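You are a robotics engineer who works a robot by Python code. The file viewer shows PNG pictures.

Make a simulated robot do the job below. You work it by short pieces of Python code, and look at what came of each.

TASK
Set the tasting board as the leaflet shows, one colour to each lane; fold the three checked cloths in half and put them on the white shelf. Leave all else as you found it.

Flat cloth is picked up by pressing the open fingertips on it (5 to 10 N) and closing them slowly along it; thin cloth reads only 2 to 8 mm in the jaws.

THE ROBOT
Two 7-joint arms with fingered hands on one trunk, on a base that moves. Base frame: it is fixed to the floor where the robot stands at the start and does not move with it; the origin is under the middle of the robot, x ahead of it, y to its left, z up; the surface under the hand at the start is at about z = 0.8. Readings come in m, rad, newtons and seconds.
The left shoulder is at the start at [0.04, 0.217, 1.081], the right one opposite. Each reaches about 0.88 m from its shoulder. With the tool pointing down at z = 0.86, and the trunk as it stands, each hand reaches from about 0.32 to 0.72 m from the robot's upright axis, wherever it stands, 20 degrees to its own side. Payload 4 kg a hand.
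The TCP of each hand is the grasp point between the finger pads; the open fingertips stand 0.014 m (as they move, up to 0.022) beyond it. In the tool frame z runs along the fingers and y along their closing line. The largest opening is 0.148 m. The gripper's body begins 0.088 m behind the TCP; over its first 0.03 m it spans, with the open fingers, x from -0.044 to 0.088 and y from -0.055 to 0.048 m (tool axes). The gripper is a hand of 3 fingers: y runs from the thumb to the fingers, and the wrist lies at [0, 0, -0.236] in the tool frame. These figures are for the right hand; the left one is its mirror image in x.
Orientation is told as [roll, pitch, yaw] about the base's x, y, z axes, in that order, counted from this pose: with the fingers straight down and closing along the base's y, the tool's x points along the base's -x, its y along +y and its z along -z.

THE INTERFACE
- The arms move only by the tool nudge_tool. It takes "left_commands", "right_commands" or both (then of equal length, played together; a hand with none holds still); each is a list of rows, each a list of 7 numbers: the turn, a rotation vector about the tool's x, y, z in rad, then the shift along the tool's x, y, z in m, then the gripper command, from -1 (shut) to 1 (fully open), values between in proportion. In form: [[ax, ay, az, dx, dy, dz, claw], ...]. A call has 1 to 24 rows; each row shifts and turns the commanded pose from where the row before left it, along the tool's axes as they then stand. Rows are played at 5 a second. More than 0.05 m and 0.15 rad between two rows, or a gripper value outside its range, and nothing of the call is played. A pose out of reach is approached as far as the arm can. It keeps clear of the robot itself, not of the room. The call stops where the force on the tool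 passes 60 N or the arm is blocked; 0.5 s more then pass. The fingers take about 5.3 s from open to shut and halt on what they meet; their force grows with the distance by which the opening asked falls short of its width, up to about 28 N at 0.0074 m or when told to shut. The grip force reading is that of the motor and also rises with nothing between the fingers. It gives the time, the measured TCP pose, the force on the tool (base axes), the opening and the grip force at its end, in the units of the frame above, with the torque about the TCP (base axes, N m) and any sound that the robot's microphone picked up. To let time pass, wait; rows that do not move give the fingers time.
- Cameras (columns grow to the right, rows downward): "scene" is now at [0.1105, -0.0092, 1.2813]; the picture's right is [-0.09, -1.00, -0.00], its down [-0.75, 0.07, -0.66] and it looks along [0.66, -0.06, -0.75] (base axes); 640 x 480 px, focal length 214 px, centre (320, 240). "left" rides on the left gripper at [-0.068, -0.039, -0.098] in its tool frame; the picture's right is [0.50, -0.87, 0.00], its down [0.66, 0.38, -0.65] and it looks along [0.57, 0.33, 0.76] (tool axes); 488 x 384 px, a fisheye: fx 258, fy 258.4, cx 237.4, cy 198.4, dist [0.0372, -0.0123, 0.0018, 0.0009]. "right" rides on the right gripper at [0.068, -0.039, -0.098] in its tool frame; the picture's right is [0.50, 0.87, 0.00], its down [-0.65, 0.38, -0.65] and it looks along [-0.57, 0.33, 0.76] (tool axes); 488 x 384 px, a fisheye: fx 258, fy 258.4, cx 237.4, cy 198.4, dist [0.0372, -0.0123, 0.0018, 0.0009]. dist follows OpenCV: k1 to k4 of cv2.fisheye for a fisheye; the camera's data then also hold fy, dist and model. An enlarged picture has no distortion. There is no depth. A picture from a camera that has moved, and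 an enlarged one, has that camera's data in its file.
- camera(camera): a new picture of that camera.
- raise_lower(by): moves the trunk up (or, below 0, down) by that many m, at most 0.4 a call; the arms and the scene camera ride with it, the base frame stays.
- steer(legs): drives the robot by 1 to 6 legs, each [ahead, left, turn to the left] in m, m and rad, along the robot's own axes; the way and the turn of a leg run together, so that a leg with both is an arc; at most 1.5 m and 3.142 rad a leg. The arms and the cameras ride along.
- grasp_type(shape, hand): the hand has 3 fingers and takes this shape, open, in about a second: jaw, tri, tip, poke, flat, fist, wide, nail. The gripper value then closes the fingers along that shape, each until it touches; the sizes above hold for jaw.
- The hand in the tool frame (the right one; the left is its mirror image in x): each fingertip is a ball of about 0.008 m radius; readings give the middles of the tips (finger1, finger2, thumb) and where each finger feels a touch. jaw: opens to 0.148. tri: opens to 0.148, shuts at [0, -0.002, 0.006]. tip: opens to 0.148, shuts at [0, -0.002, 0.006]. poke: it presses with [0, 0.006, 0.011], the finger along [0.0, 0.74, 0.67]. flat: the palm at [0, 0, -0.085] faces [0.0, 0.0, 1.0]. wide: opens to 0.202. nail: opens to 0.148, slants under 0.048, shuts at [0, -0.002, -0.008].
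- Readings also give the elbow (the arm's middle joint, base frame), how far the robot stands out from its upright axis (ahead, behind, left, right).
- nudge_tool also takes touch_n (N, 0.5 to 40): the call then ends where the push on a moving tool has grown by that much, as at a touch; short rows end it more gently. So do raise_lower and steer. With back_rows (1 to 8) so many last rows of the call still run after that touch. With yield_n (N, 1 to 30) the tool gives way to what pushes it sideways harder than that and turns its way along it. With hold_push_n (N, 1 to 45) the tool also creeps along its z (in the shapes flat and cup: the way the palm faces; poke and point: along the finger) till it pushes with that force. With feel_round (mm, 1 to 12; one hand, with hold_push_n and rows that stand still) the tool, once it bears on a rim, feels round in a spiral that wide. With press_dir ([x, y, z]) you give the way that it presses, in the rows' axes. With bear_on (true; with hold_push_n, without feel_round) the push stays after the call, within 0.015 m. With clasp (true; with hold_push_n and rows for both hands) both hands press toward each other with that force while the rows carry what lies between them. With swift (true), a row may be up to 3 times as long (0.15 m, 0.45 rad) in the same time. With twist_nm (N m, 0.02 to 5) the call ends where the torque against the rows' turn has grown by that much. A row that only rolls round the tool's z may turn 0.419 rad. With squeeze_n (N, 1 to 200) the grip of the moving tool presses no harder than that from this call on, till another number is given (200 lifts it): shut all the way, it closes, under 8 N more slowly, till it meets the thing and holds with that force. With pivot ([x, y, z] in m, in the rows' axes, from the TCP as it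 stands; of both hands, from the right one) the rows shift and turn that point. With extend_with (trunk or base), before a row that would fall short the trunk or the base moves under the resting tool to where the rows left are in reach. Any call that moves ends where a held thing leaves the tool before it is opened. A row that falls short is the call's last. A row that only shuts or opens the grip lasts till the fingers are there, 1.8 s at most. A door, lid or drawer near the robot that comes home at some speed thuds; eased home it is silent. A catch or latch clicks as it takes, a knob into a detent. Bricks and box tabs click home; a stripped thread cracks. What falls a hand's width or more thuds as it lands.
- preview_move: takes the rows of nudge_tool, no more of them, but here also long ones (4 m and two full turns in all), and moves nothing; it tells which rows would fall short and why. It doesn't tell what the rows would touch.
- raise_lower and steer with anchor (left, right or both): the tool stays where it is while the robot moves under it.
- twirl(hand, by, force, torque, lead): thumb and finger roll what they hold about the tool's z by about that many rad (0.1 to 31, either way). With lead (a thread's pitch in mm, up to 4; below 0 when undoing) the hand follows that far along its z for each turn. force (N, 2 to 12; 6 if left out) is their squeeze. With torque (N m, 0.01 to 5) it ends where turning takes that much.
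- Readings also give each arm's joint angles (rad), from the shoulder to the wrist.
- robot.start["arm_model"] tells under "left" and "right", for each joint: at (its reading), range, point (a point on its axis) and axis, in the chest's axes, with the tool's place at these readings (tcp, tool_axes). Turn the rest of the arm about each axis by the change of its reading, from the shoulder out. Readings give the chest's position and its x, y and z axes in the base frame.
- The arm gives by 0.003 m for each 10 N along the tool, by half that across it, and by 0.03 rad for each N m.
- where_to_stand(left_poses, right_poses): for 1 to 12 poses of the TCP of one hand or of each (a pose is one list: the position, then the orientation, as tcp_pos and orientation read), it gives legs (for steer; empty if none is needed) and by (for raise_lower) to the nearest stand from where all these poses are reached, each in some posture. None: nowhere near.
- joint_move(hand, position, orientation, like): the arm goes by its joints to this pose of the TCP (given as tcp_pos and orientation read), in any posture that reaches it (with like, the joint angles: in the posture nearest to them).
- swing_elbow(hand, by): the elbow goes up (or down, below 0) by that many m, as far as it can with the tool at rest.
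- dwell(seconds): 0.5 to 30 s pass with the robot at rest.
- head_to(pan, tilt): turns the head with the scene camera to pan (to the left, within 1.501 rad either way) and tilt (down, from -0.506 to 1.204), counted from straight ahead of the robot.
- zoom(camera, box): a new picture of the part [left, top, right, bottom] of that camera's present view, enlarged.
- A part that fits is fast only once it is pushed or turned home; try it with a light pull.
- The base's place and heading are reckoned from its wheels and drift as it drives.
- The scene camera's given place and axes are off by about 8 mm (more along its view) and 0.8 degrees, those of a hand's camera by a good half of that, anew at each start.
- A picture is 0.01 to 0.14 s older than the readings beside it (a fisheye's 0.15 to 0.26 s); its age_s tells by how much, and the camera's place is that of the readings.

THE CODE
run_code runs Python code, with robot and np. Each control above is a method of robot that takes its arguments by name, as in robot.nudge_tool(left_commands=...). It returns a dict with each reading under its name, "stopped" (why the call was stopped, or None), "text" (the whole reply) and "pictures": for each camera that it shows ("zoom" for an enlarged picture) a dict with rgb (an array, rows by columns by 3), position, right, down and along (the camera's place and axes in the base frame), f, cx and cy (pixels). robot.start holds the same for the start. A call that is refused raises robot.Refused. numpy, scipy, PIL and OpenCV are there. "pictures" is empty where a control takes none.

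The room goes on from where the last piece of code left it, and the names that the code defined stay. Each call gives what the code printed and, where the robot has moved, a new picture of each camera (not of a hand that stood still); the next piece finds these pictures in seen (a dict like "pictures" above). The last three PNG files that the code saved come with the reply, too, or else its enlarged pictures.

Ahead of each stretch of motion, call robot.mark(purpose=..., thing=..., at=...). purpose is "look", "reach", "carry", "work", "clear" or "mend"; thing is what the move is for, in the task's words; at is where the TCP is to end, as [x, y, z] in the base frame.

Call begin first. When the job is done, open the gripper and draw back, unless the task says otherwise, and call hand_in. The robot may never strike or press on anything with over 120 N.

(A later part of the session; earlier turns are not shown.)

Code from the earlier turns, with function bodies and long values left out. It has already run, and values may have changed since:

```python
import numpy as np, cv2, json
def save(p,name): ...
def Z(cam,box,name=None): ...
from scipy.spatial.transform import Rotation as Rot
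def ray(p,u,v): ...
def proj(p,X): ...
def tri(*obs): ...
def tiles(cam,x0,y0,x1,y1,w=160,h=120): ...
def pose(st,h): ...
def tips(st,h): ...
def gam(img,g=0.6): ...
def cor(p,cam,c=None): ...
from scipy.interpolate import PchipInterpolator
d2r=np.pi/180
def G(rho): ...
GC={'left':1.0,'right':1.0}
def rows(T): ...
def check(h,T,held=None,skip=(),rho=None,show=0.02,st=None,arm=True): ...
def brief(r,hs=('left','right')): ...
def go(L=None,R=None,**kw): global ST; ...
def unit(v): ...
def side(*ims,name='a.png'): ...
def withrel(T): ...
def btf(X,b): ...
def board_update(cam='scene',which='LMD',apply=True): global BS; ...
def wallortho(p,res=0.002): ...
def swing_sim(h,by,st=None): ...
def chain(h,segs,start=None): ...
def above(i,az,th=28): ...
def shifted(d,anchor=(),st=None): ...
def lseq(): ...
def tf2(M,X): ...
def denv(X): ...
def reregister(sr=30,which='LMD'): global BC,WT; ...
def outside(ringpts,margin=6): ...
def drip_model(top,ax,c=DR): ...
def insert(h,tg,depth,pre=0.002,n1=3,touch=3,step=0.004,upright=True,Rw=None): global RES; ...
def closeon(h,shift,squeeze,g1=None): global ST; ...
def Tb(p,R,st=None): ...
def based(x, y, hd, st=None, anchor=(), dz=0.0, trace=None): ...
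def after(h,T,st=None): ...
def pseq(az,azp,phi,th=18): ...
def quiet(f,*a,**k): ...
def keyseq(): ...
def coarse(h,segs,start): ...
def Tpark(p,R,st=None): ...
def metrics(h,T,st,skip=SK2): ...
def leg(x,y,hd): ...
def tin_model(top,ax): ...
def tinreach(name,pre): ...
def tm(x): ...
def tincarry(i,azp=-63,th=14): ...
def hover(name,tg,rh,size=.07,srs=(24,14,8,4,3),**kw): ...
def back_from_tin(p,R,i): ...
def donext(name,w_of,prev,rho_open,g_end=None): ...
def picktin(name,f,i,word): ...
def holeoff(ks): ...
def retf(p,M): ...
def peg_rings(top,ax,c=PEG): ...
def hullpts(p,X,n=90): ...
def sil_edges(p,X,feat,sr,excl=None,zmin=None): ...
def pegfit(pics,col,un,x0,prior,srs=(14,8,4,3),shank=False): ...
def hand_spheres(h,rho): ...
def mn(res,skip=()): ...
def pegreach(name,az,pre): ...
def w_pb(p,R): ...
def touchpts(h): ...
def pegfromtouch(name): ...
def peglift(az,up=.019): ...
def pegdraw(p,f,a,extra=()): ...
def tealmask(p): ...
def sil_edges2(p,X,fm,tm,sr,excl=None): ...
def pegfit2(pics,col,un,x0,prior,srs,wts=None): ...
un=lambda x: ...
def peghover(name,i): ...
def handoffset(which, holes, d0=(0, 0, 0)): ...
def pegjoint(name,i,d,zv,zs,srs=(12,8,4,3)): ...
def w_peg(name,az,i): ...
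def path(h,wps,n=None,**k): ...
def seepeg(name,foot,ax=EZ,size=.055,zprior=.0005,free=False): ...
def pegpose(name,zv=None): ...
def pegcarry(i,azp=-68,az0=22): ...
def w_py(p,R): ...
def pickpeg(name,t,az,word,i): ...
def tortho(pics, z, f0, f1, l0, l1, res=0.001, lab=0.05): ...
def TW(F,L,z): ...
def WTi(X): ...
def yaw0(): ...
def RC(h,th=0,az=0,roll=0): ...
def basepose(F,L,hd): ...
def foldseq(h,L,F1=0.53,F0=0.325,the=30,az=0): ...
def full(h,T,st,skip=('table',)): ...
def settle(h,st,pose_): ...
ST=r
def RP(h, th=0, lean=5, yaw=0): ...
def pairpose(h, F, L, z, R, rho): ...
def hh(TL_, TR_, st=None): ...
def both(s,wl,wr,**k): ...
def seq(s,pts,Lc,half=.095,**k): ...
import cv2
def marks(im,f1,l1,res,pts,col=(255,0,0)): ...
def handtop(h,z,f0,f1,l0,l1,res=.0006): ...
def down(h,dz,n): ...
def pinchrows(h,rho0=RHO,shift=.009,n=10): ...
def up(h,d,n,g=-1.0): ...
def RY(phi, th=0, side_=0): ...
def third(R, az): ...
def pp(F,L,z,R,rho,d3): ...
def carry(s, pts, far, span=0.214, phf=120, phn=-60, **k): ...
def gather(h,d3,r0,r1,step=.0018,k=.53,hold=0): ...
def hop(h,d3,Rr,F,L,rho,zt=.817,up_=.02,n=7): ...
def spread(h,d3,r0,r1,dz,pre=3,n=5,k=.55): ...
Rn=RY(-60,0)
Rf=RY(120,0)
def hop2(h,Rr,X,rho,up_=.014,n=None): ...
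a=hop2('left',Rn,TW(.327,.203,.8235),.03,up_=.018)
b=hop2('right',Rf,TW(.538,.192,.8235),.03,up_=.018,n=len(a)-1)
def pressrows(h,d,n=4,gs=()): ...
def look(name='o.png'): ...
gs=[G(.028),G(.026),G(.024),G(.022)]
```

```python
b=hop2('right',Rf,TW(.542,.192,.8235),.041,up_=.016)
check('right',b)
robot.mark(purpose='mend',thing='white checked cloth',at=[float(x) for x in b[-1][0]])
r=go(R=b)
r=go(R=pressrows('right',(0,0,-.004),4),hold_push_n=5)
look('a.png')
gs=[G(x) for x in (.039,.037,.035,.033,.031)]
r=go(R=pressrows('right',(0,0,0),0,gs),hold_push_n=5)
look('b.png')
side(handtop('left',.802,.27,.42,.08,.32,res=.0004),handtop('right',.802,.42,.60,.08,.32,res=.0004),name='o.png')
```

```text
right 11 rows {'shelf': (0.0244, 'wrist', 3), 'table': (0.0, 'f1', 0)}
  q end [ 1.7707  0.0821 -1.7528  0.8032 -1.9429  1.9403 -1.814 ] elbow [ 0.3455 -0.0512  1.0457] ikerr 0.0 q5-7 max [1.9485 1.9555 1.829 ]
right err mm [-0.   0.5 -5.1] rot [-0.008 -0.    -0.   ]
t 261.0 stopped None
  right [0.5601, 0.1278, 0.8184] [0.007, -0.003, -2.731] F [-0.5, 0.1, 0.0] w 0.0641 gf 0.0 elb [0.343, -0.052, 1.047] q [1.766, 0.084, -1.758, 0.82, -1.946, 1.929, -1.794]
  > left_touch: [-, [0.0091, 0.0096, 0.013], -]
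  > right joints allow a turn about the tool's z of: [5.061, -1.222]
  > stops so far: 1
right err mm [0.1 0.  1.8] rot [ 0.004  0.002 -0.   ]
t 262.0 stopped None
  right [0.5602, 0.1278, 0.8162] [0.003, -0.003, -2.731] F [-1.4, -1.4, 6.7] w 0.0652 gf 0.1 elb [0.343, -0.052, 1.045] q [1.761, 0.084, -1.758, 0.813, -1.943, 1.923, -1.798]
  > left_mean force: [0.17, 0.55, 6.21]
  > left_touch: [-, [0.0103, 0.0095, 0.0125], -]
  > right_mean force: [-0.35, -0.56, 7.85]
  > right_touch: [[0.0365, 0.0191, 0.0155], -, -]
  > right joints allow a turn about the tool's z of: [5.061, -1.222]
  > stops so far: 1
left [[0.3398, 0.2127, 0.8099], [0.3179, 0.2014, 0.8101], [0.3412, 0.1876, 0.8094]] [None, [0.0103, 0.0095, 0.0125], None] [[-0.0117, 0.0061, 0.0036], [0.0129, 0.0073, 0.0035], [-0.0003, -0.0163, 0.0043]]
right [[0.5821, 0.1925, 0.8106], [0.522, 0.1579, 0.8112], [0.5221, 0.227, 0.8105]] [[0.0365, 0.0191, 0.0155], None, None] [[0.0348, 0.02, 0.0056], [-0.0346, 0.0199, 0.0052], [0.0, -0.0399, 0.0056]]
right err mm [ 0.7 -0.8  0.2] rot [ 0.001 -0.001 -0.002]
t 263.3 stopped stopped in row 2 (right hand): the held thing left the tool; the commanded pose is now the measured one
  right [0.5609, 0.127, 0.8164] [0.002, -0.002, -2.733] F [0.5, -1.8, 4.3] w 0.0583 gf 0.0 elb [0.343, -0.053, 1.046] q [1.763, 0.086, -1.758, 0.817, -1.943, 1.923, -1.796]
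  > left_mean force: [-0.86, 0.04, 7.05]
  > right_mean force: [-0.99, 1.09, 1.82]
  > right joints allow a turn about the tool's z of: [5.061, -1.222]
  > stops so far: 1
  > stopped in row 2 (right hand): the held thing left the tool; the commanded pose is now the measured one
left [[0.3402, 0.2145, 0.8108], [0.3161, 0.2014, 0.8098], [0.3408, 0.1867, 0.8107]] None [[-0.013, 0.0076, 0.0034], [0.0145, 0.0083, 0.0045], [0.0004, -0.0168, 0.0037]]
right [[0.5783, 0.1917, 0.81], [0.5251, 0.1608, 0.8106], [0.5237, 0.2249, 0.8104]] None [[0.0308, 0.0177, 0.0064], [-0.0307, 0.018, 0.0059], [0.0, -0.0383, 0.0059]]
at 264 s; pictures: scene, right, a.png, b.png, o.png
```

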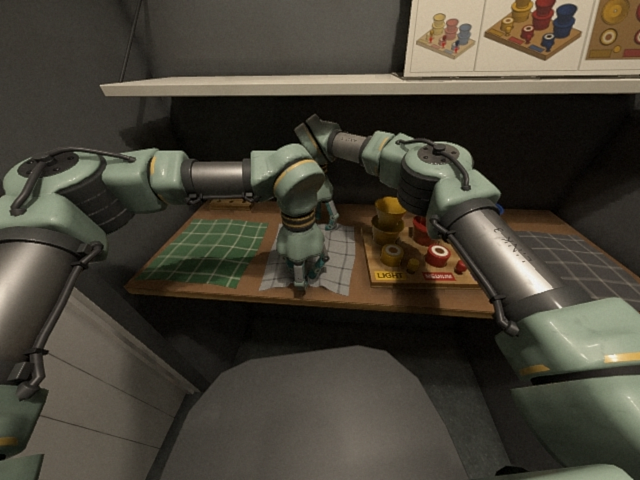

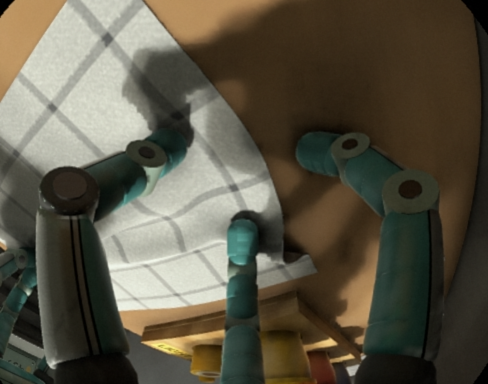

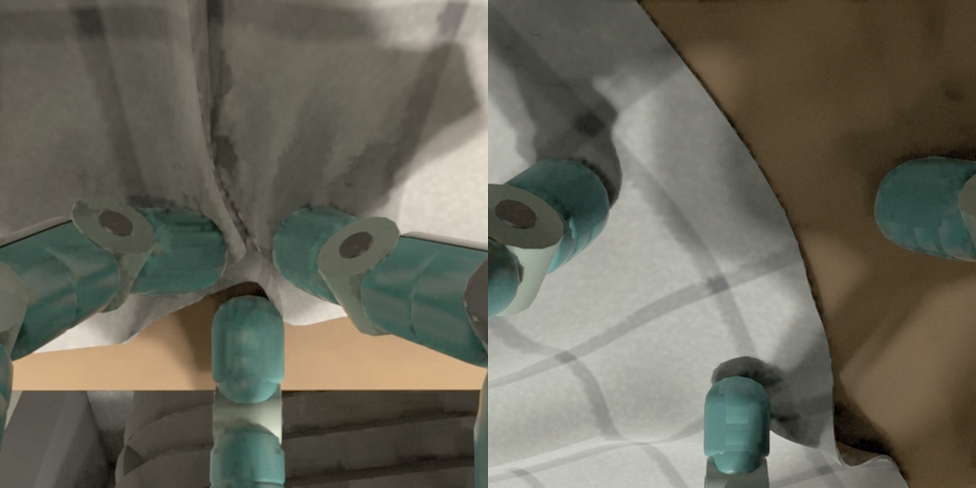

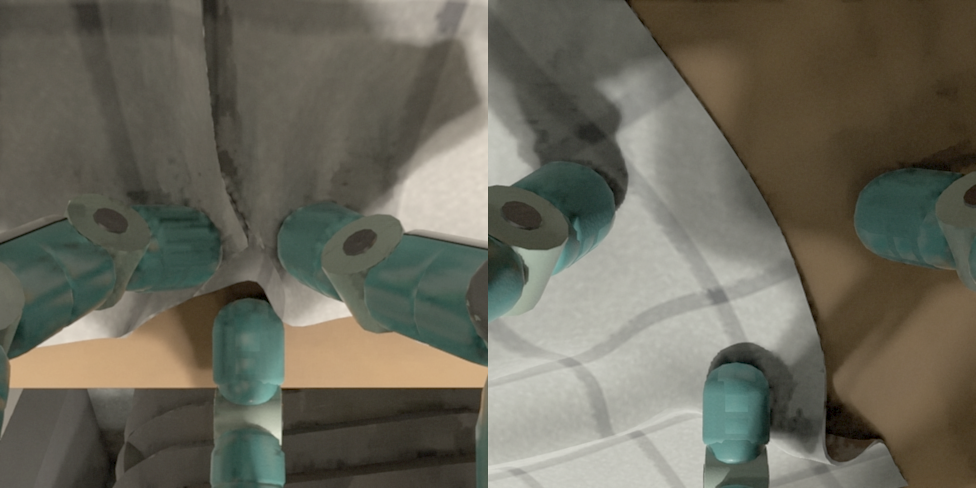

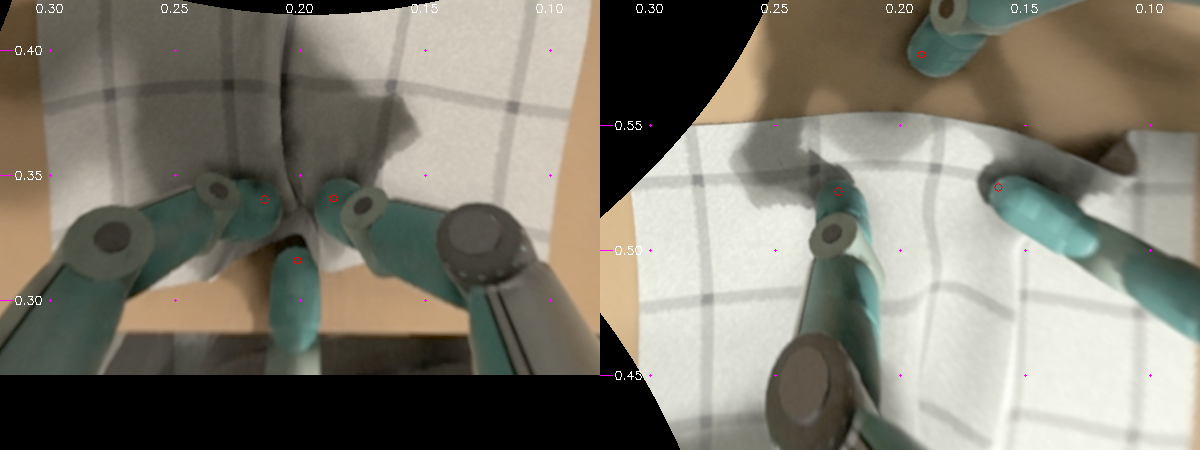

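```python
def shutrows(h,d,n=4,m=3):
    p,R=pose(ST,h);dd=TW(*d)-TW(0,0,0);return [(p,R,GC[h])]+[(p+dd*(i+1)/n,R,-1.0) for i in range(n)]+[(p+dd,R,-1.0)]*m
r=go(L=shutrows('left',(.002,0,0)),R=shutrows('right',(-.009,0,0)),hold_push_n=6,squeeze_n=7)
look('b.png')
side(handtop('left',.802,.27,.42,.08,.32,res=.0004),handtop('right',.802,.42,.60,.08,.32,res=.0004),name='o.png')
```

```text
left err mm [-0.2 -1.3 -0.3] rot [-0.003 -0.003 -0.002]
right err mm [-1.6 -0.2  0.3] rot [-0.003 -0.     0.002]
t 265.5 stopped None
  left [0.3551, 0.1588, 0.814] [-0.007, 0.002, 0.41] F [-0.5, -1.9, 6.2] w 0.0158 gf 7.3 elb [0.291, 0.433, 1.061] q [1.798, 0.23, -1.632, 1.794, -1.932, 1.82, -0.272]
  right [0.5504, 0.1278, 0.8167] [0.005, -0.003, -2.731] F [0.7, -0.8, 6.9] w 0.0299 gf 0.1 elb [0.343, -0.062, 1.048] q [1.768, 0.11, -1.751, 0.895, -1.946, 1.918, -1.74]
  > left_mean force: [-0.93, -1.91, 6.33]
  > right_mean force: [-0.15, 0.19, 6.11]
  > right_touch: [[0.0123, 0.0036, 0.0163], -, -]
  > left joints allow a turn about the tool's z of: [2.793, -3.84]
  > right joints allow a turn about the tool's z of: [5.061, -1.222]
  > stops so far: 1
left [[0.3386, 0.2104, 0.811], [0.3267, 0.2006, 0.8106], [0.3423, 0.1887, 0.8102]] None [[-0.0085, 0.0069, 0.0029], [0.0067, 0.0044, 0.0034], [-0.0008, -0.0137, 0.0039]]
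right [[0.5454, 0.191, 0.8091], [0.521, 0.1733, 0.8102], [0.5179, 0.2158, 0.8108]] [[0.0123, 0.0036, 0.0163], None, None] [[0.0112, 0.0068, 0.0076], [-0.0188, 0.01, 0.0066], [-0.0002, -0.0284, 0.0058]]
at 267 s; pictures: scene, right, left, b.png, o.png
```

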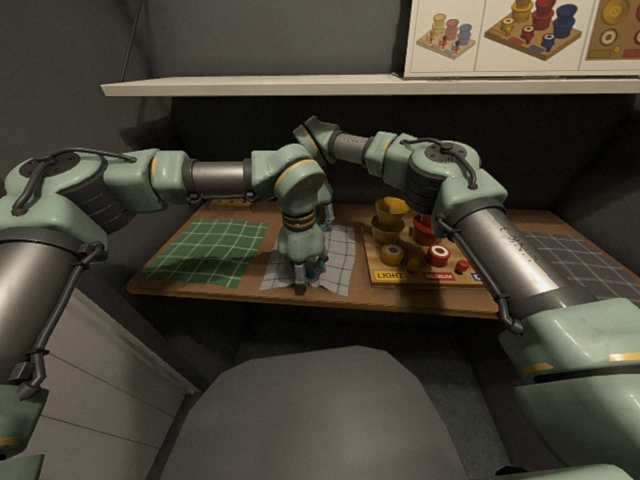

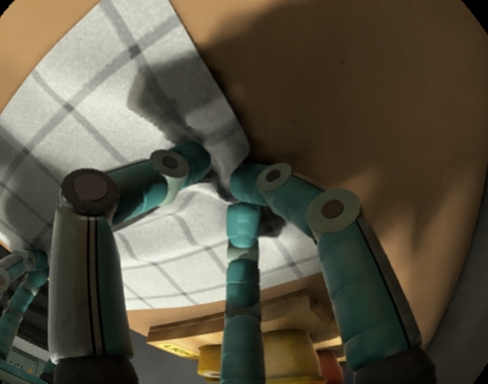

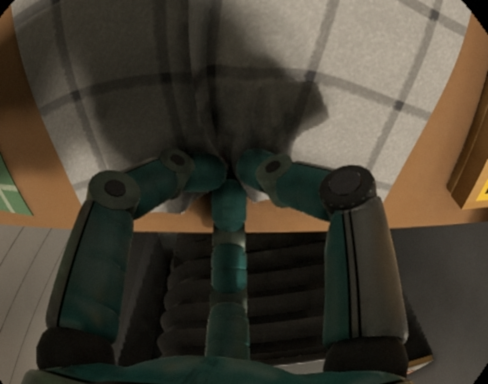

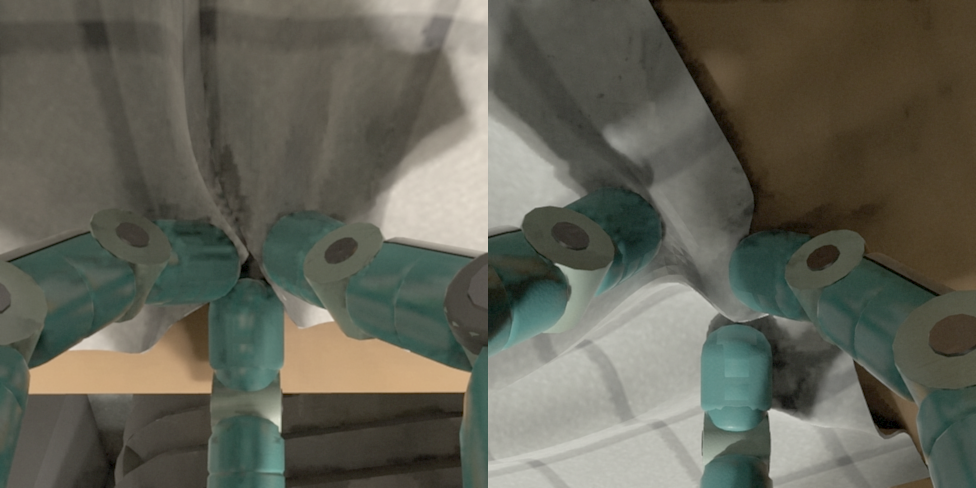

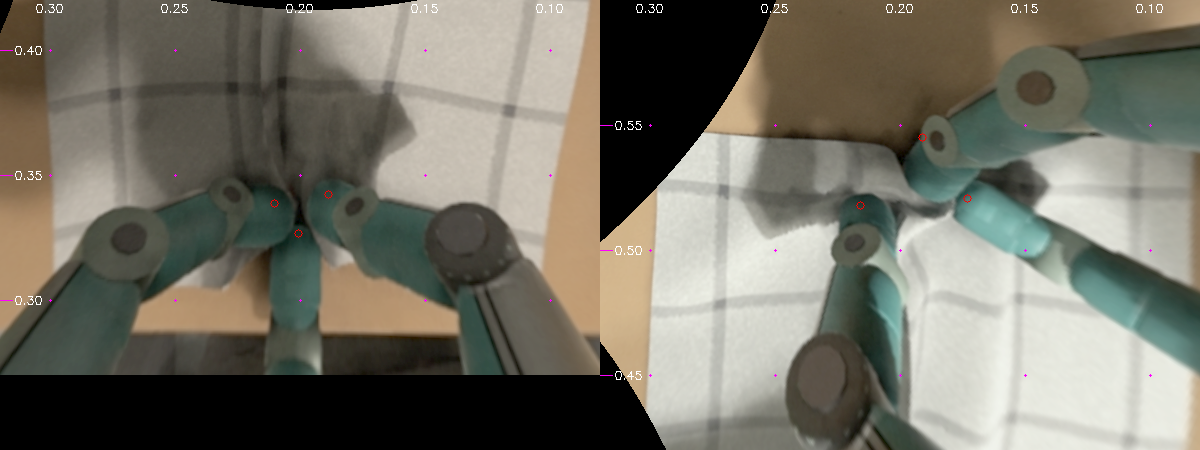

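```python
r=go(L=shutrows('left',(0,0,0),1,6),R=shutrows('right',(0,0,0),1,6),hold_push_n=6)
look('b.png')
side(handtop('left',.802,.27,.42,.08,.32,res=.0004),handtop('right',.802,.42,.60,.08,.32,res=.0004),name='o.png')
```

```text
left err mm [-0.1  0.2  0.1] rot [-0.002 -0.001  0.   ]
right err mm [ 0.1  1.4 -1.7] rot [0.002 0.001 0.001]
t 268.4 stopped None
  left [0.355, 0.159, 0.8141] [-0.009, 0.002, 0.41] F [0.1, -1.8, 6.6] w 0.0155 gf 7.3 elb [0.291, 0.434, 1.062] q [1.799, 0.23, -1.632, 1.796, -1.932, 1.82, -0.271]
  right [0.5505, 0.1292, 0.815] [0.003, -0.003, -2.73] F [-0.6, -0.2, 5.4] w 0.0209 gf 7.0 elb [0.344, -0.062, 1.047] q [1.765, 0.112, -1.749, 0.899, -1.946, 1.913, -1.737]
  > left_mean force: [-0.03, -1.91, 6.01]
  > right_mean force: [-0.75, 0.35, 5.47]
  > left joints allow a turn about the tool's z of: [2.793, -3.84]
  > right joints allow a turn about the tool's z of: [5.061, -1.222]
  > stops so far: 1
left [[0.3385, 0.2092, 0.8094], [0.3266, 0.2008, 0.8107], [0.3421, 0.1889, 0.8103]] None [[-0.0078, 0.0058, 0.0046], [0.0067, 0.0044, 0.0034], [-0.0008, -0.0137, 0.0039]]
right [[0.5317, 0.1942, 0.8108], [0.5223, 0.1802, 0.8113], [0.521, 0.2123, 0.811]] None [[0.0003, -0.0015, 0.0042], [-0.0149, 0.0059, 0.0038], [0.0001, -0.0225, 0.0039]]
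at 268 s; pictures: scene, b.png, o.png
```

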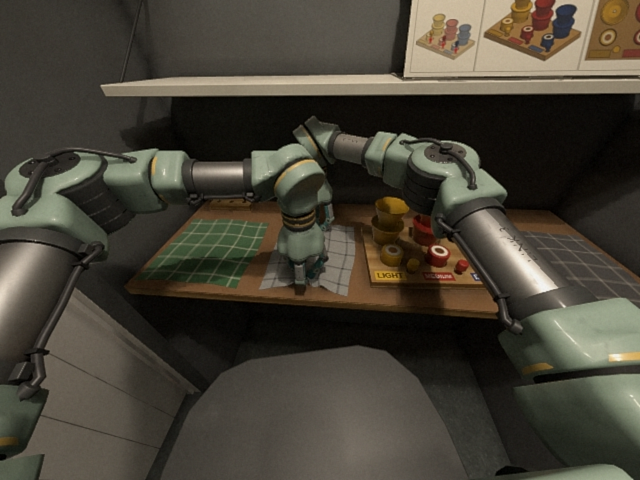

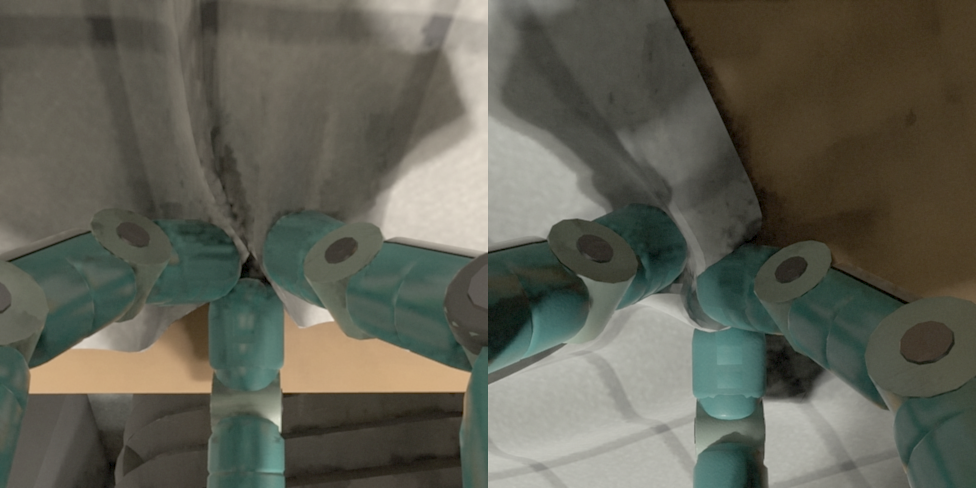

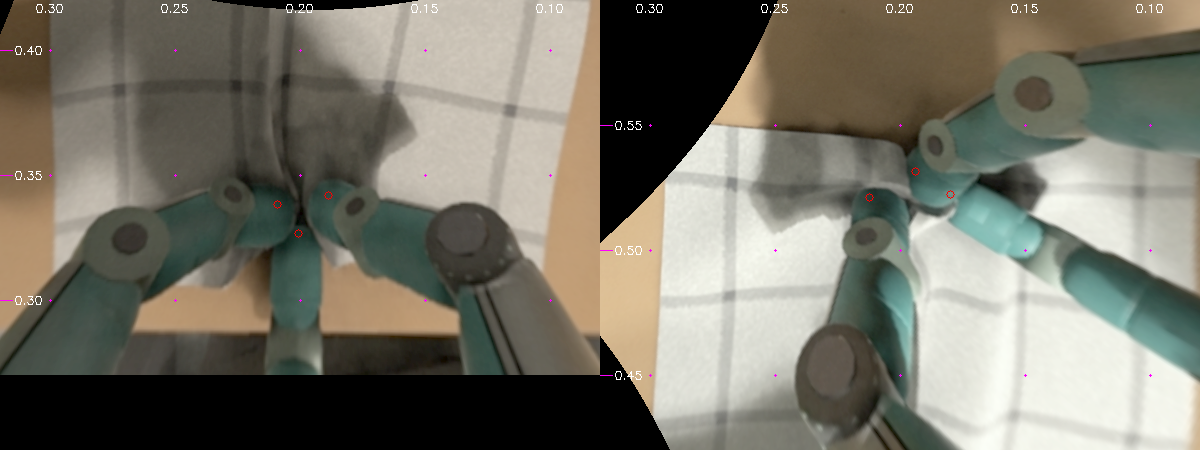

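```python
def up2(h,d,n,pre=2):
    p,R=pose(ST,h);dd=TW(*d)-TW(0,0,0);u=np.cumsum(np.minimum(np.arange(1,n+1),3.));u/=u[-1];return [(p,R,-1.0)]*(1+pre)+[(p+dd*x,R,-1.0) for x in u]
robot.mark(purpose='work',thing='white checked cloth',at=[float(x) for x in pose(ST,'right')[0]+[0,0,.025]])
r=go(L=up2('left',(.002,0,.027),7),R=up2('right',(-.002,0,.027),7),squeeze_n=10)
look('b.png')
Z('scene',[245,205,375,302],'z.png')
```

```text
left err mm [ 0.7  0.8 -2.9] rot [0.005 0.003 0.002]
right err mm [ 0.1  0.2 -3.5] rot [-0.001  0.002 -0.001]
t 270.9 stopped None
  left [0.3577, 0.1596, 0.8382] [-0.003, 0.003, 0.412] F [0.3, 0.0, -0.3] w 0.0126 gf 10.7 elb [0.287, 0.432, 1.079] q [1.847, 0.225, -1.616, 1.766, -1.895, 1.855, -0.311]
  right [0.5486, 0.1296, 0.8385] [0.003, -0.005, -2.731] F [-0.6, -0.5, -0.4] w 0.0151 gf 9.9 elb [0.34, -0.061, 1.062] q [1.808, 0.106, -1.756, 0.89, -1.93, 1.953, -1.761]
  > left joints allow a turn about the tool's z of: [2.618, -3.84]
  > right joints allow a turn about the tool's z of: [5.061, -1.222]
  > stops so far: 1
left [[0.3398, 0.2061, 0.836], [0.3298, 0.2012, 0.835], [0.3448, 0.1898, 0.8343]] None [[-0.0047, 0.0029, 0.0022], [0.0064, 0.0037, 0.0032], [-0.0008, -0.0137, 0.0039]]
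right [[0.5289, 0.1949, 0.8329], [0.5211, 0.181, 0.8335], [0.5211, 0.2091, 0.8345]] None [[-0.0002, -0.0024, 0.0056], [-0.0139, 0.0058, 0.0051], [0.0002, -0.0186, 0.0039]]
at 271 s; pictures: scene, right, left, b.png, z.png
```

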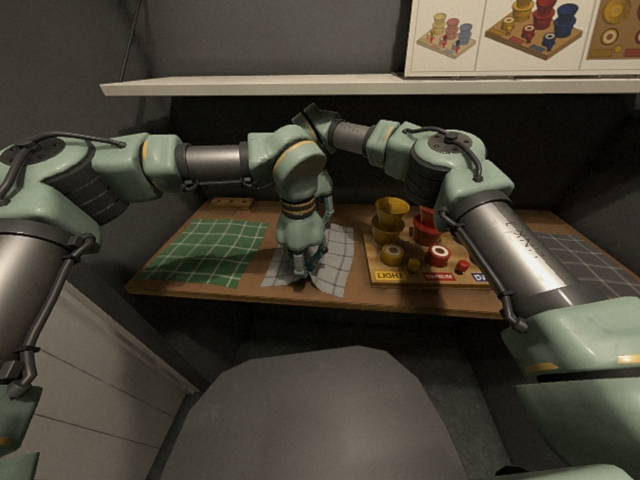

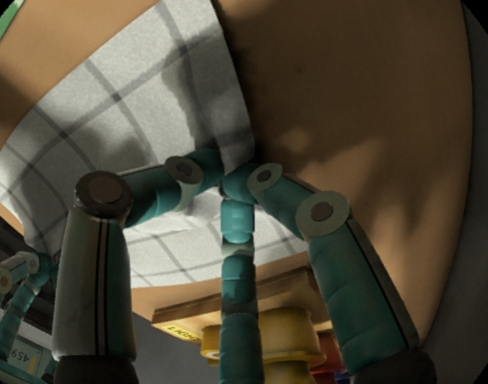

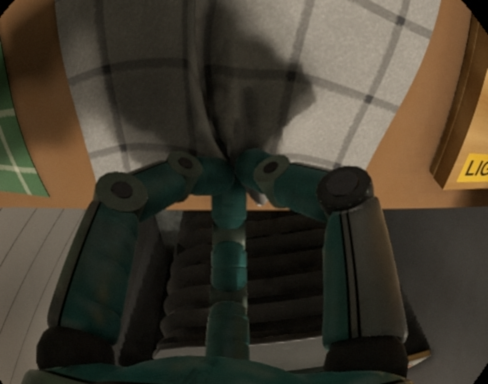

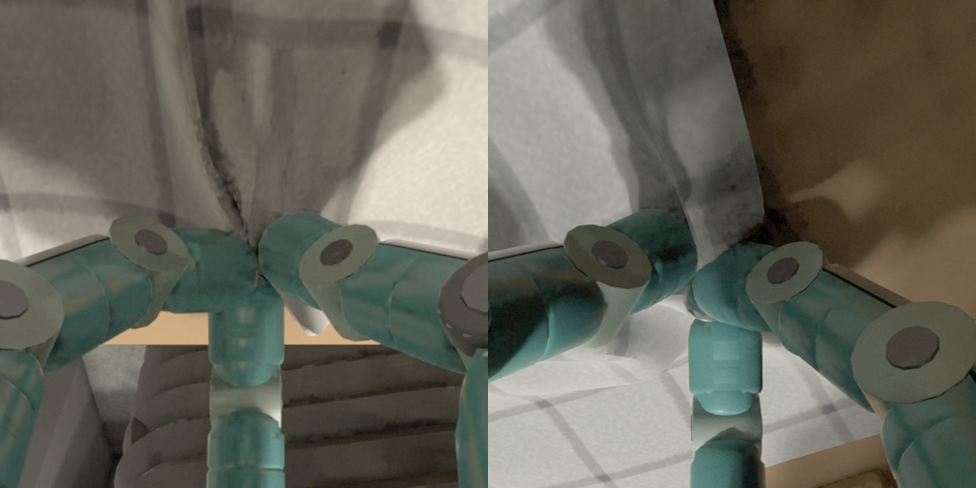

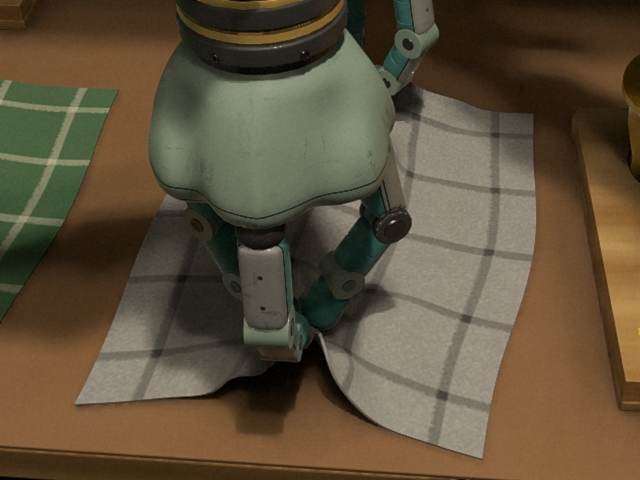

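```python
print(WTi(pose(ST,'left')[0]),WTi(pose(ST,'right')[0]))
SPAN=.193-.008
pts=[(.405,.198,.856,-3,12,6),(.362,.205,.908,-18,22,15),(.345,.23,.958,-55,26,23),(.35,.26,.985,-90,30,30)]
a,b=carry(ST,pts,'right',span=SPAN,v=.022,w=.1)
print(len(a)-1,'L',full('left',a,ST),'\nR',full('right',b,ST),hh(a,b));print(metrics('left',a,ST));print(metrics('right',b,ST))
print(np.round([np.linalg.norm(x[0]-y[0]) for x,y in zip(a,b)],3))
```

```text
[0.3372 0.2013 0.8382] [0.5303 0.193  0.8385]
21 L j4 0.29 q4 1.76-2.22 err 0.000 [(0.0682, 'lwall', 'elbow'), (0.0905, 'shelf', 'wrist'), (0.1042, 'board', 'f2')] 
R j5 0.49 q4 0.88-2.02 err 0.000 [(0.0053, 'shelf', 'wrist'), (0.071, 'leaflet', 'fore'), (0.0889, 'dy', 'f0')] (0.029, 'cam', 'neck', 7)
margins [0.72 0.62 0.87 0.29 0.91 1.   1.06] q4 1.76-2.22 err 0.000 shelf 0.110 lwall 0.068 rwall 0.778
margins [0.91 0.51 0.81 0.49 0.49 0.52 1.23] q4 0.88-2.02 err 0.000 shelf 0.017 lwall 0.411 rwall 0.388
[0.193 0.195 0.2   0.202 0.203 0.203 0.199 0.194 0.191 0.19  0.19  0.191 0.193 0.194 0.194 0.194 0.193 0.193 0.192 0.193 0.193 0.193]
at 271 s; pictures: none, as the robot has not moved
```

```python
CL=dict(far='right',phf=120,phn=-60)
def pairposes(x):
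    # x: F,L,z of the middle, turn of the fold line (deg), tilt far, tilt near, span, rho
    F,L,z,a,tf,tn,sp=x[:7];u=np.array([np.cos(a*d2r),np.sin(a*d2r)])*sp/2;far=CL['far'];near='left' if far=='right' else 'right'
    g=-1.0 if len(x)<8 else G(x[7])
    return {far:(TW(F+u[0],L+u[1],z),RY(CL['phf']+a,tf),g),near:(TW(F-u[0],L-u[1],z),RY(CL['phn']+a,tn),g)}
def pairstate(st=None):
    st=st or ST;far=CL['far'];near='left' if far=='right' else 'right';pf,Rf_=pose(st,far);pn,Rn_=pose(st,near);A,B=WTi(pf),WTi(pn);d=A-B
    tl=lambda R:np.degrees(np.arctan2(R[:,2]@(TW(1,0,0)-TW(0,0,0)),-R[2,2]))
    return np.array([*(A+B)/2,np.degrees(np.arctan2(d[1],d[0])),tl(Rf_),tl(Rn_),np.hypot(*d[:2]),.008])
def pairpath(pts,st=None,v=.025,w=.1,n=None,ease=(2,2.5)):
    st=st or ST;x0=pairstate(st);X=[x0]
    for p in pts: X.append(np.r_[p,X[-1][len(p):]])
    X=np.array(X,float);c=[]
    for u,v_ in zip(X,X[1:]):
        A,B=pairposes(u),pairposes(v_)
        c.append(max(max(np.linalg.norm(A[h][0]-B[h][0])/v,Rot.from_matrix(A[h][1].T@B[h][1]).magnitude()/w,abs(A[h][2]-B[h][2])/.075) for h in A)+1e-3)
    s=np.r_[0,np.cumsum(c)];n=n or int(np.ceil(s[-1]+2));k=np.arange(n)+.5;sp=np.minimum(1,np.minimum(k/ease[0],(n-k)/ease[1]));u=np.minimum(np.cumsum(sp)/sp.sum()*s[-1],s[-1])
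    Y=PchipInterpolator(s,X)(u);P0=pairposes(x0);out={}
    for h in ('left','right'):
        p,R=pose(st,h);dp=p-P0[h][0];dR=Rot.from_matrix(R@P0[h][1].T).as_rotvec();T=[(p,R,GC[h])]
        for y,ui in zip(Y,u):
            f=max(0,1-ui/min(s[-1],6));q,Rq,g=pairposes(y)[h];T.append((q+f*dp,Rot.from_rotvec(f*dR).as_matrix()@Rq,g))
        out[h]=T
    return out['left'],out['right']
def report(a,b,st=None):
    st=st or ST
    print(len(a)-1,'rows; L',full('left',a,st),'\n   R',full('right',b,st),'\n   hands',hh(a,b,st),'max step',[round(float(np.linalg.norm(np.array(rows(T))[:,k:k+3],axis=1).max()),3) for T in (a,b) for k in (3,0)])
print(pairstate())
pts=[(.395,.198,.853,-4,12,6),(.355,.205,.905,-18,23,16),(.343,.23,.958,-55,26,23),(.35,.26,.985,-90,30,30)]
a,b=pairpath(pts,v=.024);report(a,b)
```

```text
[ 0.4338  0.1971  0.8383 -2.4644 -0.1622 -0.0626  0.1932  0.008 ]
21 rows; L j4 0.25 q4 1.76-2.26 err 0.000 [(0.0677, 'lwall', 'elbow'), (0.0905, 'shelf', 'wrist'), (0.1042, 'board', 'f2')] 
   R j5 0.48 q4 0.88-2.02 err 0.000 [(0.0104, 'shelf', 'wrist'), (0.0716, 'leaflet', 'fore'), (0.089, 'wall', 'f0')] 
   hands (0.029, 'cam', 'neck', 6) max step [0.025, 0.113, 0.025, 0.112]
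at 271 s; pictures: none, as the robot has not moved
```

```python
pts=[(.395,.198,.848,-4,12,6),(.352,.205,.897,-18,23,16),(.343,.23,.958,-55,26,23),(.35,.26,.985,-90,30,30)]
a,b=pairpath(pts,v=.024);report(a,b)
robot.mark(purpose='work',thing='white checked cloth',at=[float(x) for x in b[-1][0]])
r=go(L=a,R=b)
Z('scene',[150,130,390,310],'z.png')
```

```text
21 rows; L j4 0.24 q4 1.76-2.27 err 0.000 [(0.0661, 'lwall', 'elbow'), (0.0905, 'shelf', 'wrist'), (0.1042, 'board', 'f2')] 
   R j5 0.48 q4 0.88-2.02 err 0.000 [(0.0147, 'shelf', 'wrist'), (0.0728, 'leaflet', 'fore'), (0.0884, 'dy', 'f0')] 
   hands (0.029, 'cam', 'neck', 6) max step [0.025, 0.113, 0.025, 0.112]
left err mm [-0.5 -0.  -0.6] rot [-0.002 -0.001  0.004]
right err mm [-0.4  0.3 -0.5] rot [ 0.    -0.002  0.004]
t 276.1 stopped None
  left [0.3874, 0.3125, 0.9844] [0.464, -0.255, -1.216] F [0.4, 0.5, -0.3] w 0.0126 gf 9.5 elb [0.157, 0.581, 1.166] q [2.253, 0.702, -1.703, 2.08, -1.957, 1.663, -1.93]
  right [0.3657, 0.1208, 0.9845] [-0.466, 0.253, 1.925] F [0.3, 1.3, -1.0] w 0.0148 gf 9.9 elb [0.306, -0.137, 1.148] q [2.04, 0.305, -1.361, 2.028, -2.405, 2.374, 0.485]
  > left joints allow a turn about the tool's z of: [1.047, -5.585]
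  > right joints allow a turn about the tool's z of: [2.793, -3.84]
  > stops so far: 1
at 276 s; pictures: scene, right, left, z.png
```

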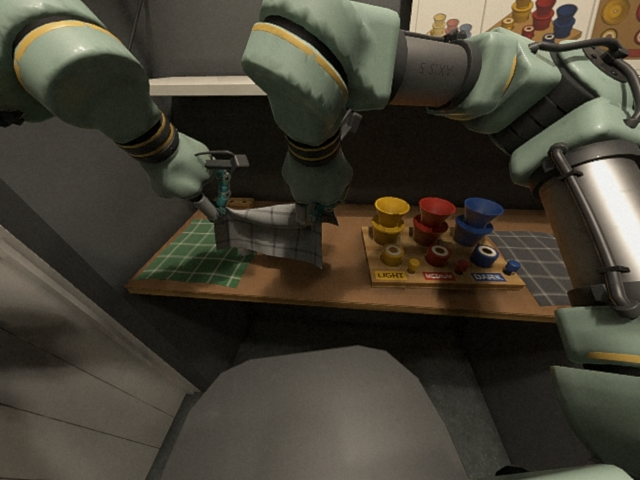

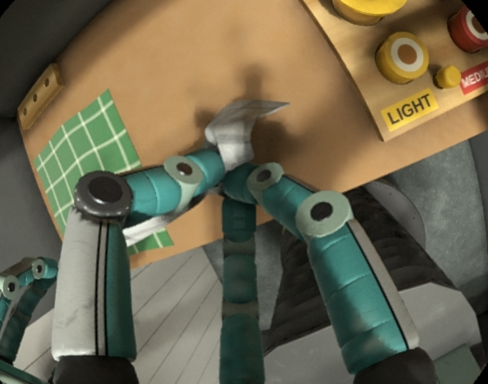

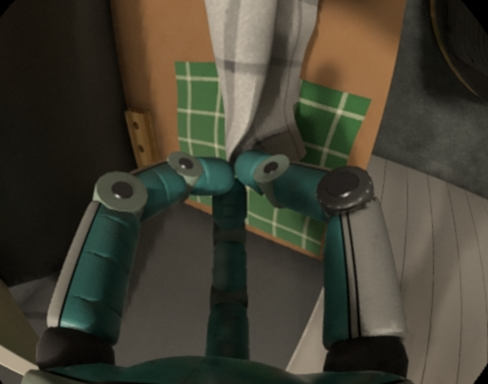

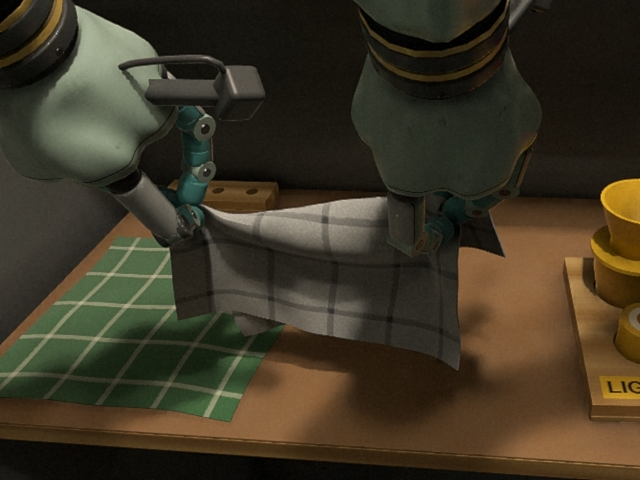

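```python
a_=Z('right',[90,60,330,280]);b_=Z('left',[130,0,370,220]);side(gam(b_['rgb']),gam(a_['rgb']),name='a.png')
c_=Z('scene',[205,175,355,287]);save(gam(c_['rgb']),'b.png')
for h in ('left','right'): print(h,np.round(WTi(tips(ST,h)),4).tolist())
cc=cor(c_,'scene')
def atF(p,u,v,F):
    o,d=ray(p,u,v);o_=WTi(o);d_=WTi(o+d)-o_;return np.round(o_+d_*(F-o_[0])/d_[0],3)
```

```text
left [[0.3548, 0.3539, 0.9849], [0.3511, 0.3639, 0.9816], [0.3416, 0.3489, 0.9753]]
right [[0.3541, 0.165, 0.9807], [0.3417, 0.1727, 0.9741], [0.3655, 0.1728, 0.9893]]
at 276 s; pictures: a.png, b.png
```

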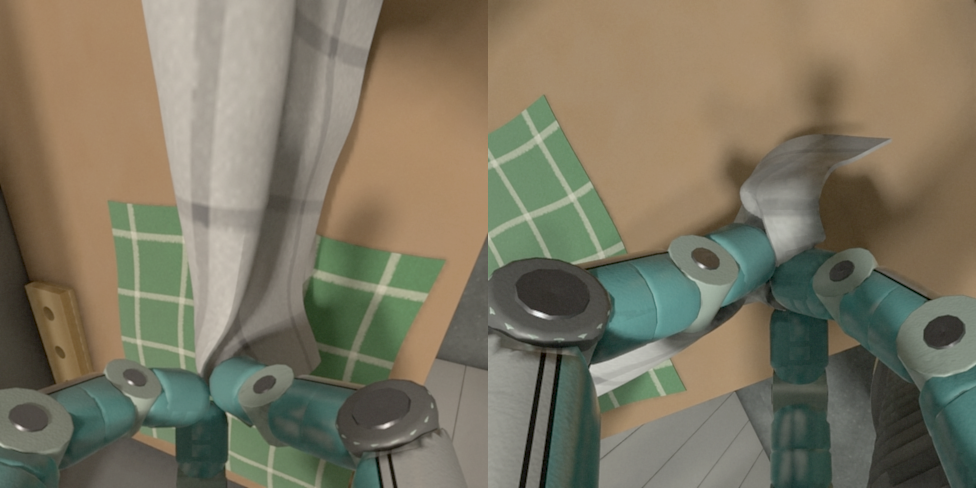

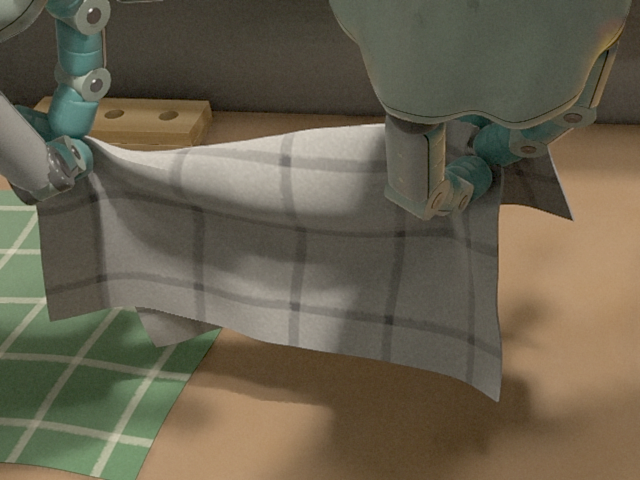

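```python
ac=cor(a_,'right');bc=cor(b_,'left')
X,e=tri((cc,572,218),(ac,401,140));print('far right',np.round(WTi(X),3),e)
X,e=tri((cc,49,321),(bc,318,365));print('near left',np.round(WTi(X),3),e)
for F in (.32,.34,.36,.38,.40): print(F,'NR',atF(cc,500,401,F),'NL',atF(cc,49,321,F),'FL',atF(cc,155,345,F))
full_r=robot.camera(camera='right')['pictures']['right'];full_l=robot.camera(camera='left')['pictures']['left']
def epi(full,cam,p,u,v,Fs):
    im=cv2.resize(gam(full['rgb']),None,fx=2,fy=2,interpolation=cv2.INTER_CUBIC);c=cor(full,cam)
    for F in Fs:
        q=proj(c,TW(*atF(p,u,v,F)))*2;cv2.circle(im,(int(q[0]),int(q[1])),3,(255,0,0),1)
    return im
side(epi(full_l,'left',cc,155,345,np.arange(.3,.42,.02)),epi(full_r,'right',cc,155,345,np.arange(.3,.42,.02)),name='a.png')
```

```text
far right [0.384 0.128 0.923] [0.0007, 0.0007]
near left [0.34  0.392 0.878] [0.0007, 0.0007]
0.32 NR [0.32  0.16  0.858] NL [0.32  0.376 0.897] FL [0.32  0.327 0.885]
0.34 NR [0.34  0.162 0.836] NL [0.34  0.391 0.878] FL [0.34  0.339 0.865]
0.36 NR [0.36  0.163 0.814] NL [0.36  0.407 0.859] FL [0.36  0.352 0.844]
0.38 NR [0.38  0.165 0.792] NL [0.38  0.423 0.839] FL [0.38  0.364 0.824]
0.4 NR [0.4   0.167 0.77 ] NL [0.4   0.439 0.82 ] FL [0.4   0.377 0.804]
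at 276 s; pictures: a.png
```

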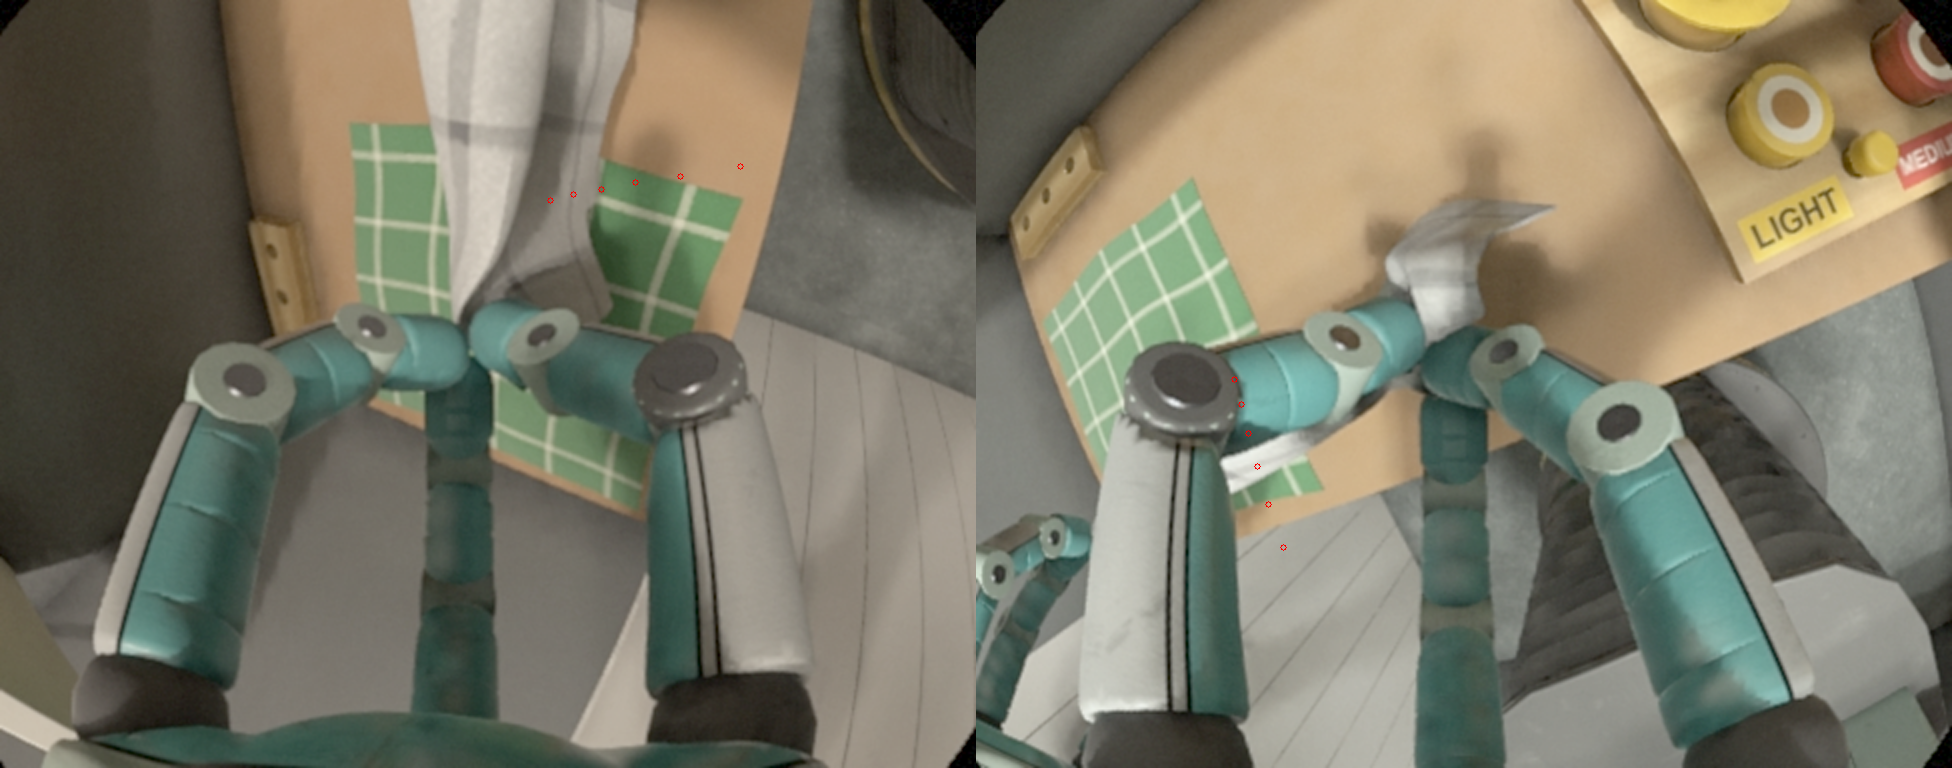

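```python
for dz in (.24,.28,.32):
    s3=based(*ST['robot x, y, heading'],dz=dz)
    for tl in (45,55):
        a,b=pairpath([(.39,.25,1.315,-90,35,35),(.52,.235,1.325,-90,tl,tl),(.64,.225,1.31,-90,tl,tl),(.615,.225,1.25,-90,tl,tl),(.535,.225,1.195,-90,tl,tl)],st=s3,v=.03)
        print(dz,tl,'L',metrics('left',a,s3),'\n        R',metrics('right',b,s3))
report(a,b,s3)
```

```text
0.24 45 L margins [0.61 0.5  0.79 0.44 0.62 1.15 0.48] q4 0.74-2.08 err 0.000 shelf 0.183 lwall 0.057 rwall 0.873 
        R margins [0.75 0.68 1.02 0.49 0.16 0.48 2.52] q4 1.10-2.03 err 0.000 shelf 0.133 lwall 0.451 rwall 0.366
0.24 55 L margins [0.61 0.63 0.79 0.44 0.34 1.14 0.81] q4 1.07-2.08 err 0.000 shelf 0.169 lwall 0.050 rwall 0.880 
        R margins [0.75 0.71 0.91 0.49 0.   0.48 2.52] q4 1.33-2.03 err 0.002 shelf 0.130 lwall 0.451 rwall 0.362
0.28 45 L margins [0.67 0.56 0.77 0.44 0.53 1.19 0.61] q4 0.90-2.08 err 0.000 shelf 0.185 lwall 0.048 rwall 0.876 
        R margins [0.83 0.71 1.   0.49 0.1  0.49 2.52] q4 1.21-2.03 err 0.000 shelf 0.142 lwall 0.451 rwall 0.364
0.28 55 L margins [0.67 0.67 0.76 0.44 0.24 1.19 0.92] q4 1.17-2.08 err 0.000 shelf 0.171 lwall 0.042 rwall 0.882 
        R margins [0.83 0.71 0.79 0.49 0.   0.49 2.37] q4 1.42-2.03 err 0.005 shelf 0.144 lwall 0.451 rwall 0.363
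0.32 45 L margins [0.71 0.6  0.75 0.44 0.44 1.2  0.72] q4 1.01-2.08 err 0.000 shelf 0.187 lwall 0.042 rwall 0.879 
        R margins [0.91 0.71 0.97 0.49 0.03 0.49 2.52] q4 1.30-2.03 err 0.000 shelf 0.152 lwall 0.451 rwall 0.363
0.32 55 L margins [0.71 0.7  0.74 0.44 0.14 1.2  1.02] q4 1.25-2.08 err 0.000 shelf 0.173 lwall 0.036 rwall 0.883 
        R margins [0.91 0.71 0.65 0.49 0.   0.49 2.2 ] q4 1.49-2.03 err 0.008 shelf 0.164 lwall 0.451 rwall 0.366
18 rows; L j5 0.14 q4 1.25-2.08 err 0.000 [(0.0054, 'shelf', 'f2'), (0.0217, 'wall', 'f0'), (0.0361, 'lwall', 'elbow')] 
   R j5 0.00 q4 1.49-2.03 err 0.008 [(-0.0015, 'shelf', 'f1'), (0.0217, 'wall', 'f2'), (0.0304, 'leaflet', 'fore')] 
   hands (0.05, 'cam', 'palm', 0) max step [0.038, 0.101, 0.038, 0.101]
at 276 s; pictures: none, as the robot has not moved
```

```python
robot.mark(purpose='carry',thing='white checked cloth',at=[float(x) for x in TW(.56,.13,1.19)])
r=robot.raise_lower(by=.27);ST=r;brief(r);print(r['trunk travel left (down, up)'])
```

```text
t 280.1 stopped None
  left [0.388, 0.3127, 1.2532] [0.464, -0.255, -1.218] F [0.1, 0.8, -0.3] w 0.0126 gf 10.2 elb [0.157, 0.581, 1.435] q [2.25, 0.703, -1.7, 2.086, -1.96, 1.663, -1.927]
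  right [0.3663, 0.1212, 1.2537] [-0.466, 0.253, 1.925] F [0.0, 2.0, -0.6] w 0.0148 gf 10.5 elb [0.306, -0.137, 1.418] q [2.04, 0.305, -1.361, 2.032, -2.403, 2.374, 0.489]
  > stops so far: 1
[-0.421, 0.085]
at 280 s; pictures: scene, right, left
```

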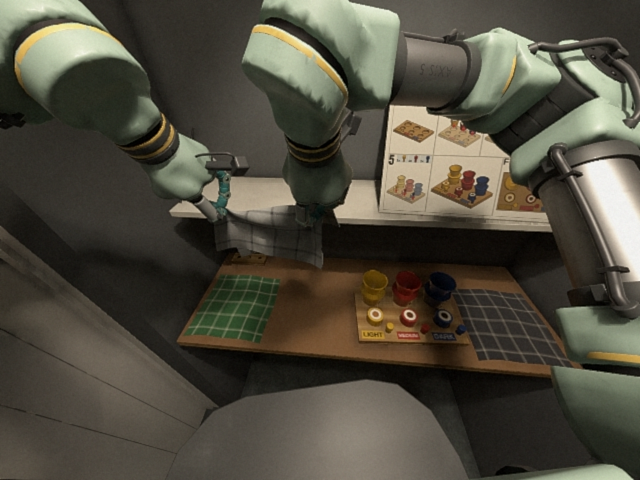

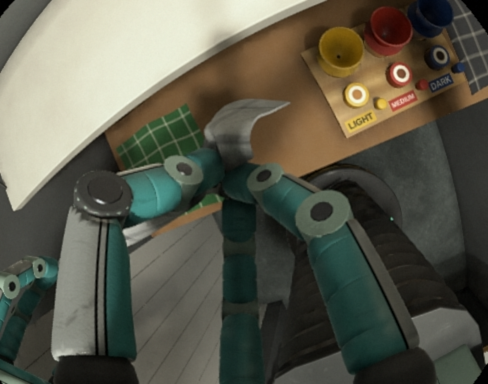

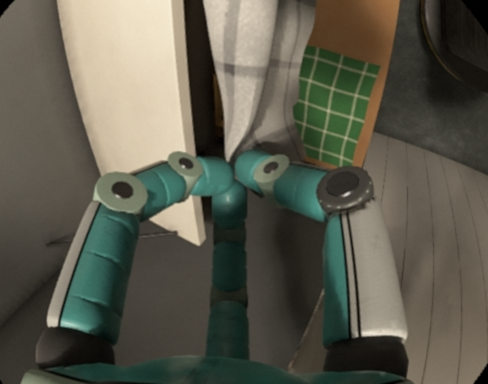

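```python
ps=[cor(p,'scene') for p in tiles('scene',150,150,450,245,w=130,h=95)]
i1=tortho(ps,1.163,0.42,0.72,-0.05,0.66,res=0.0008)
i2=tortho([cor(seen['right'],'right')],1.163,0.42,0.72,-0.05,0.66,res=0.0008)
i3=tortho([cor(seen['left'],'left')],1.163,0.42,0.72,-0.05,0.66,res=0.0008)
save(np.vstack([i1,i2,i3]),'o.png')
```

```text
at 280 s; pictures: o.png
```

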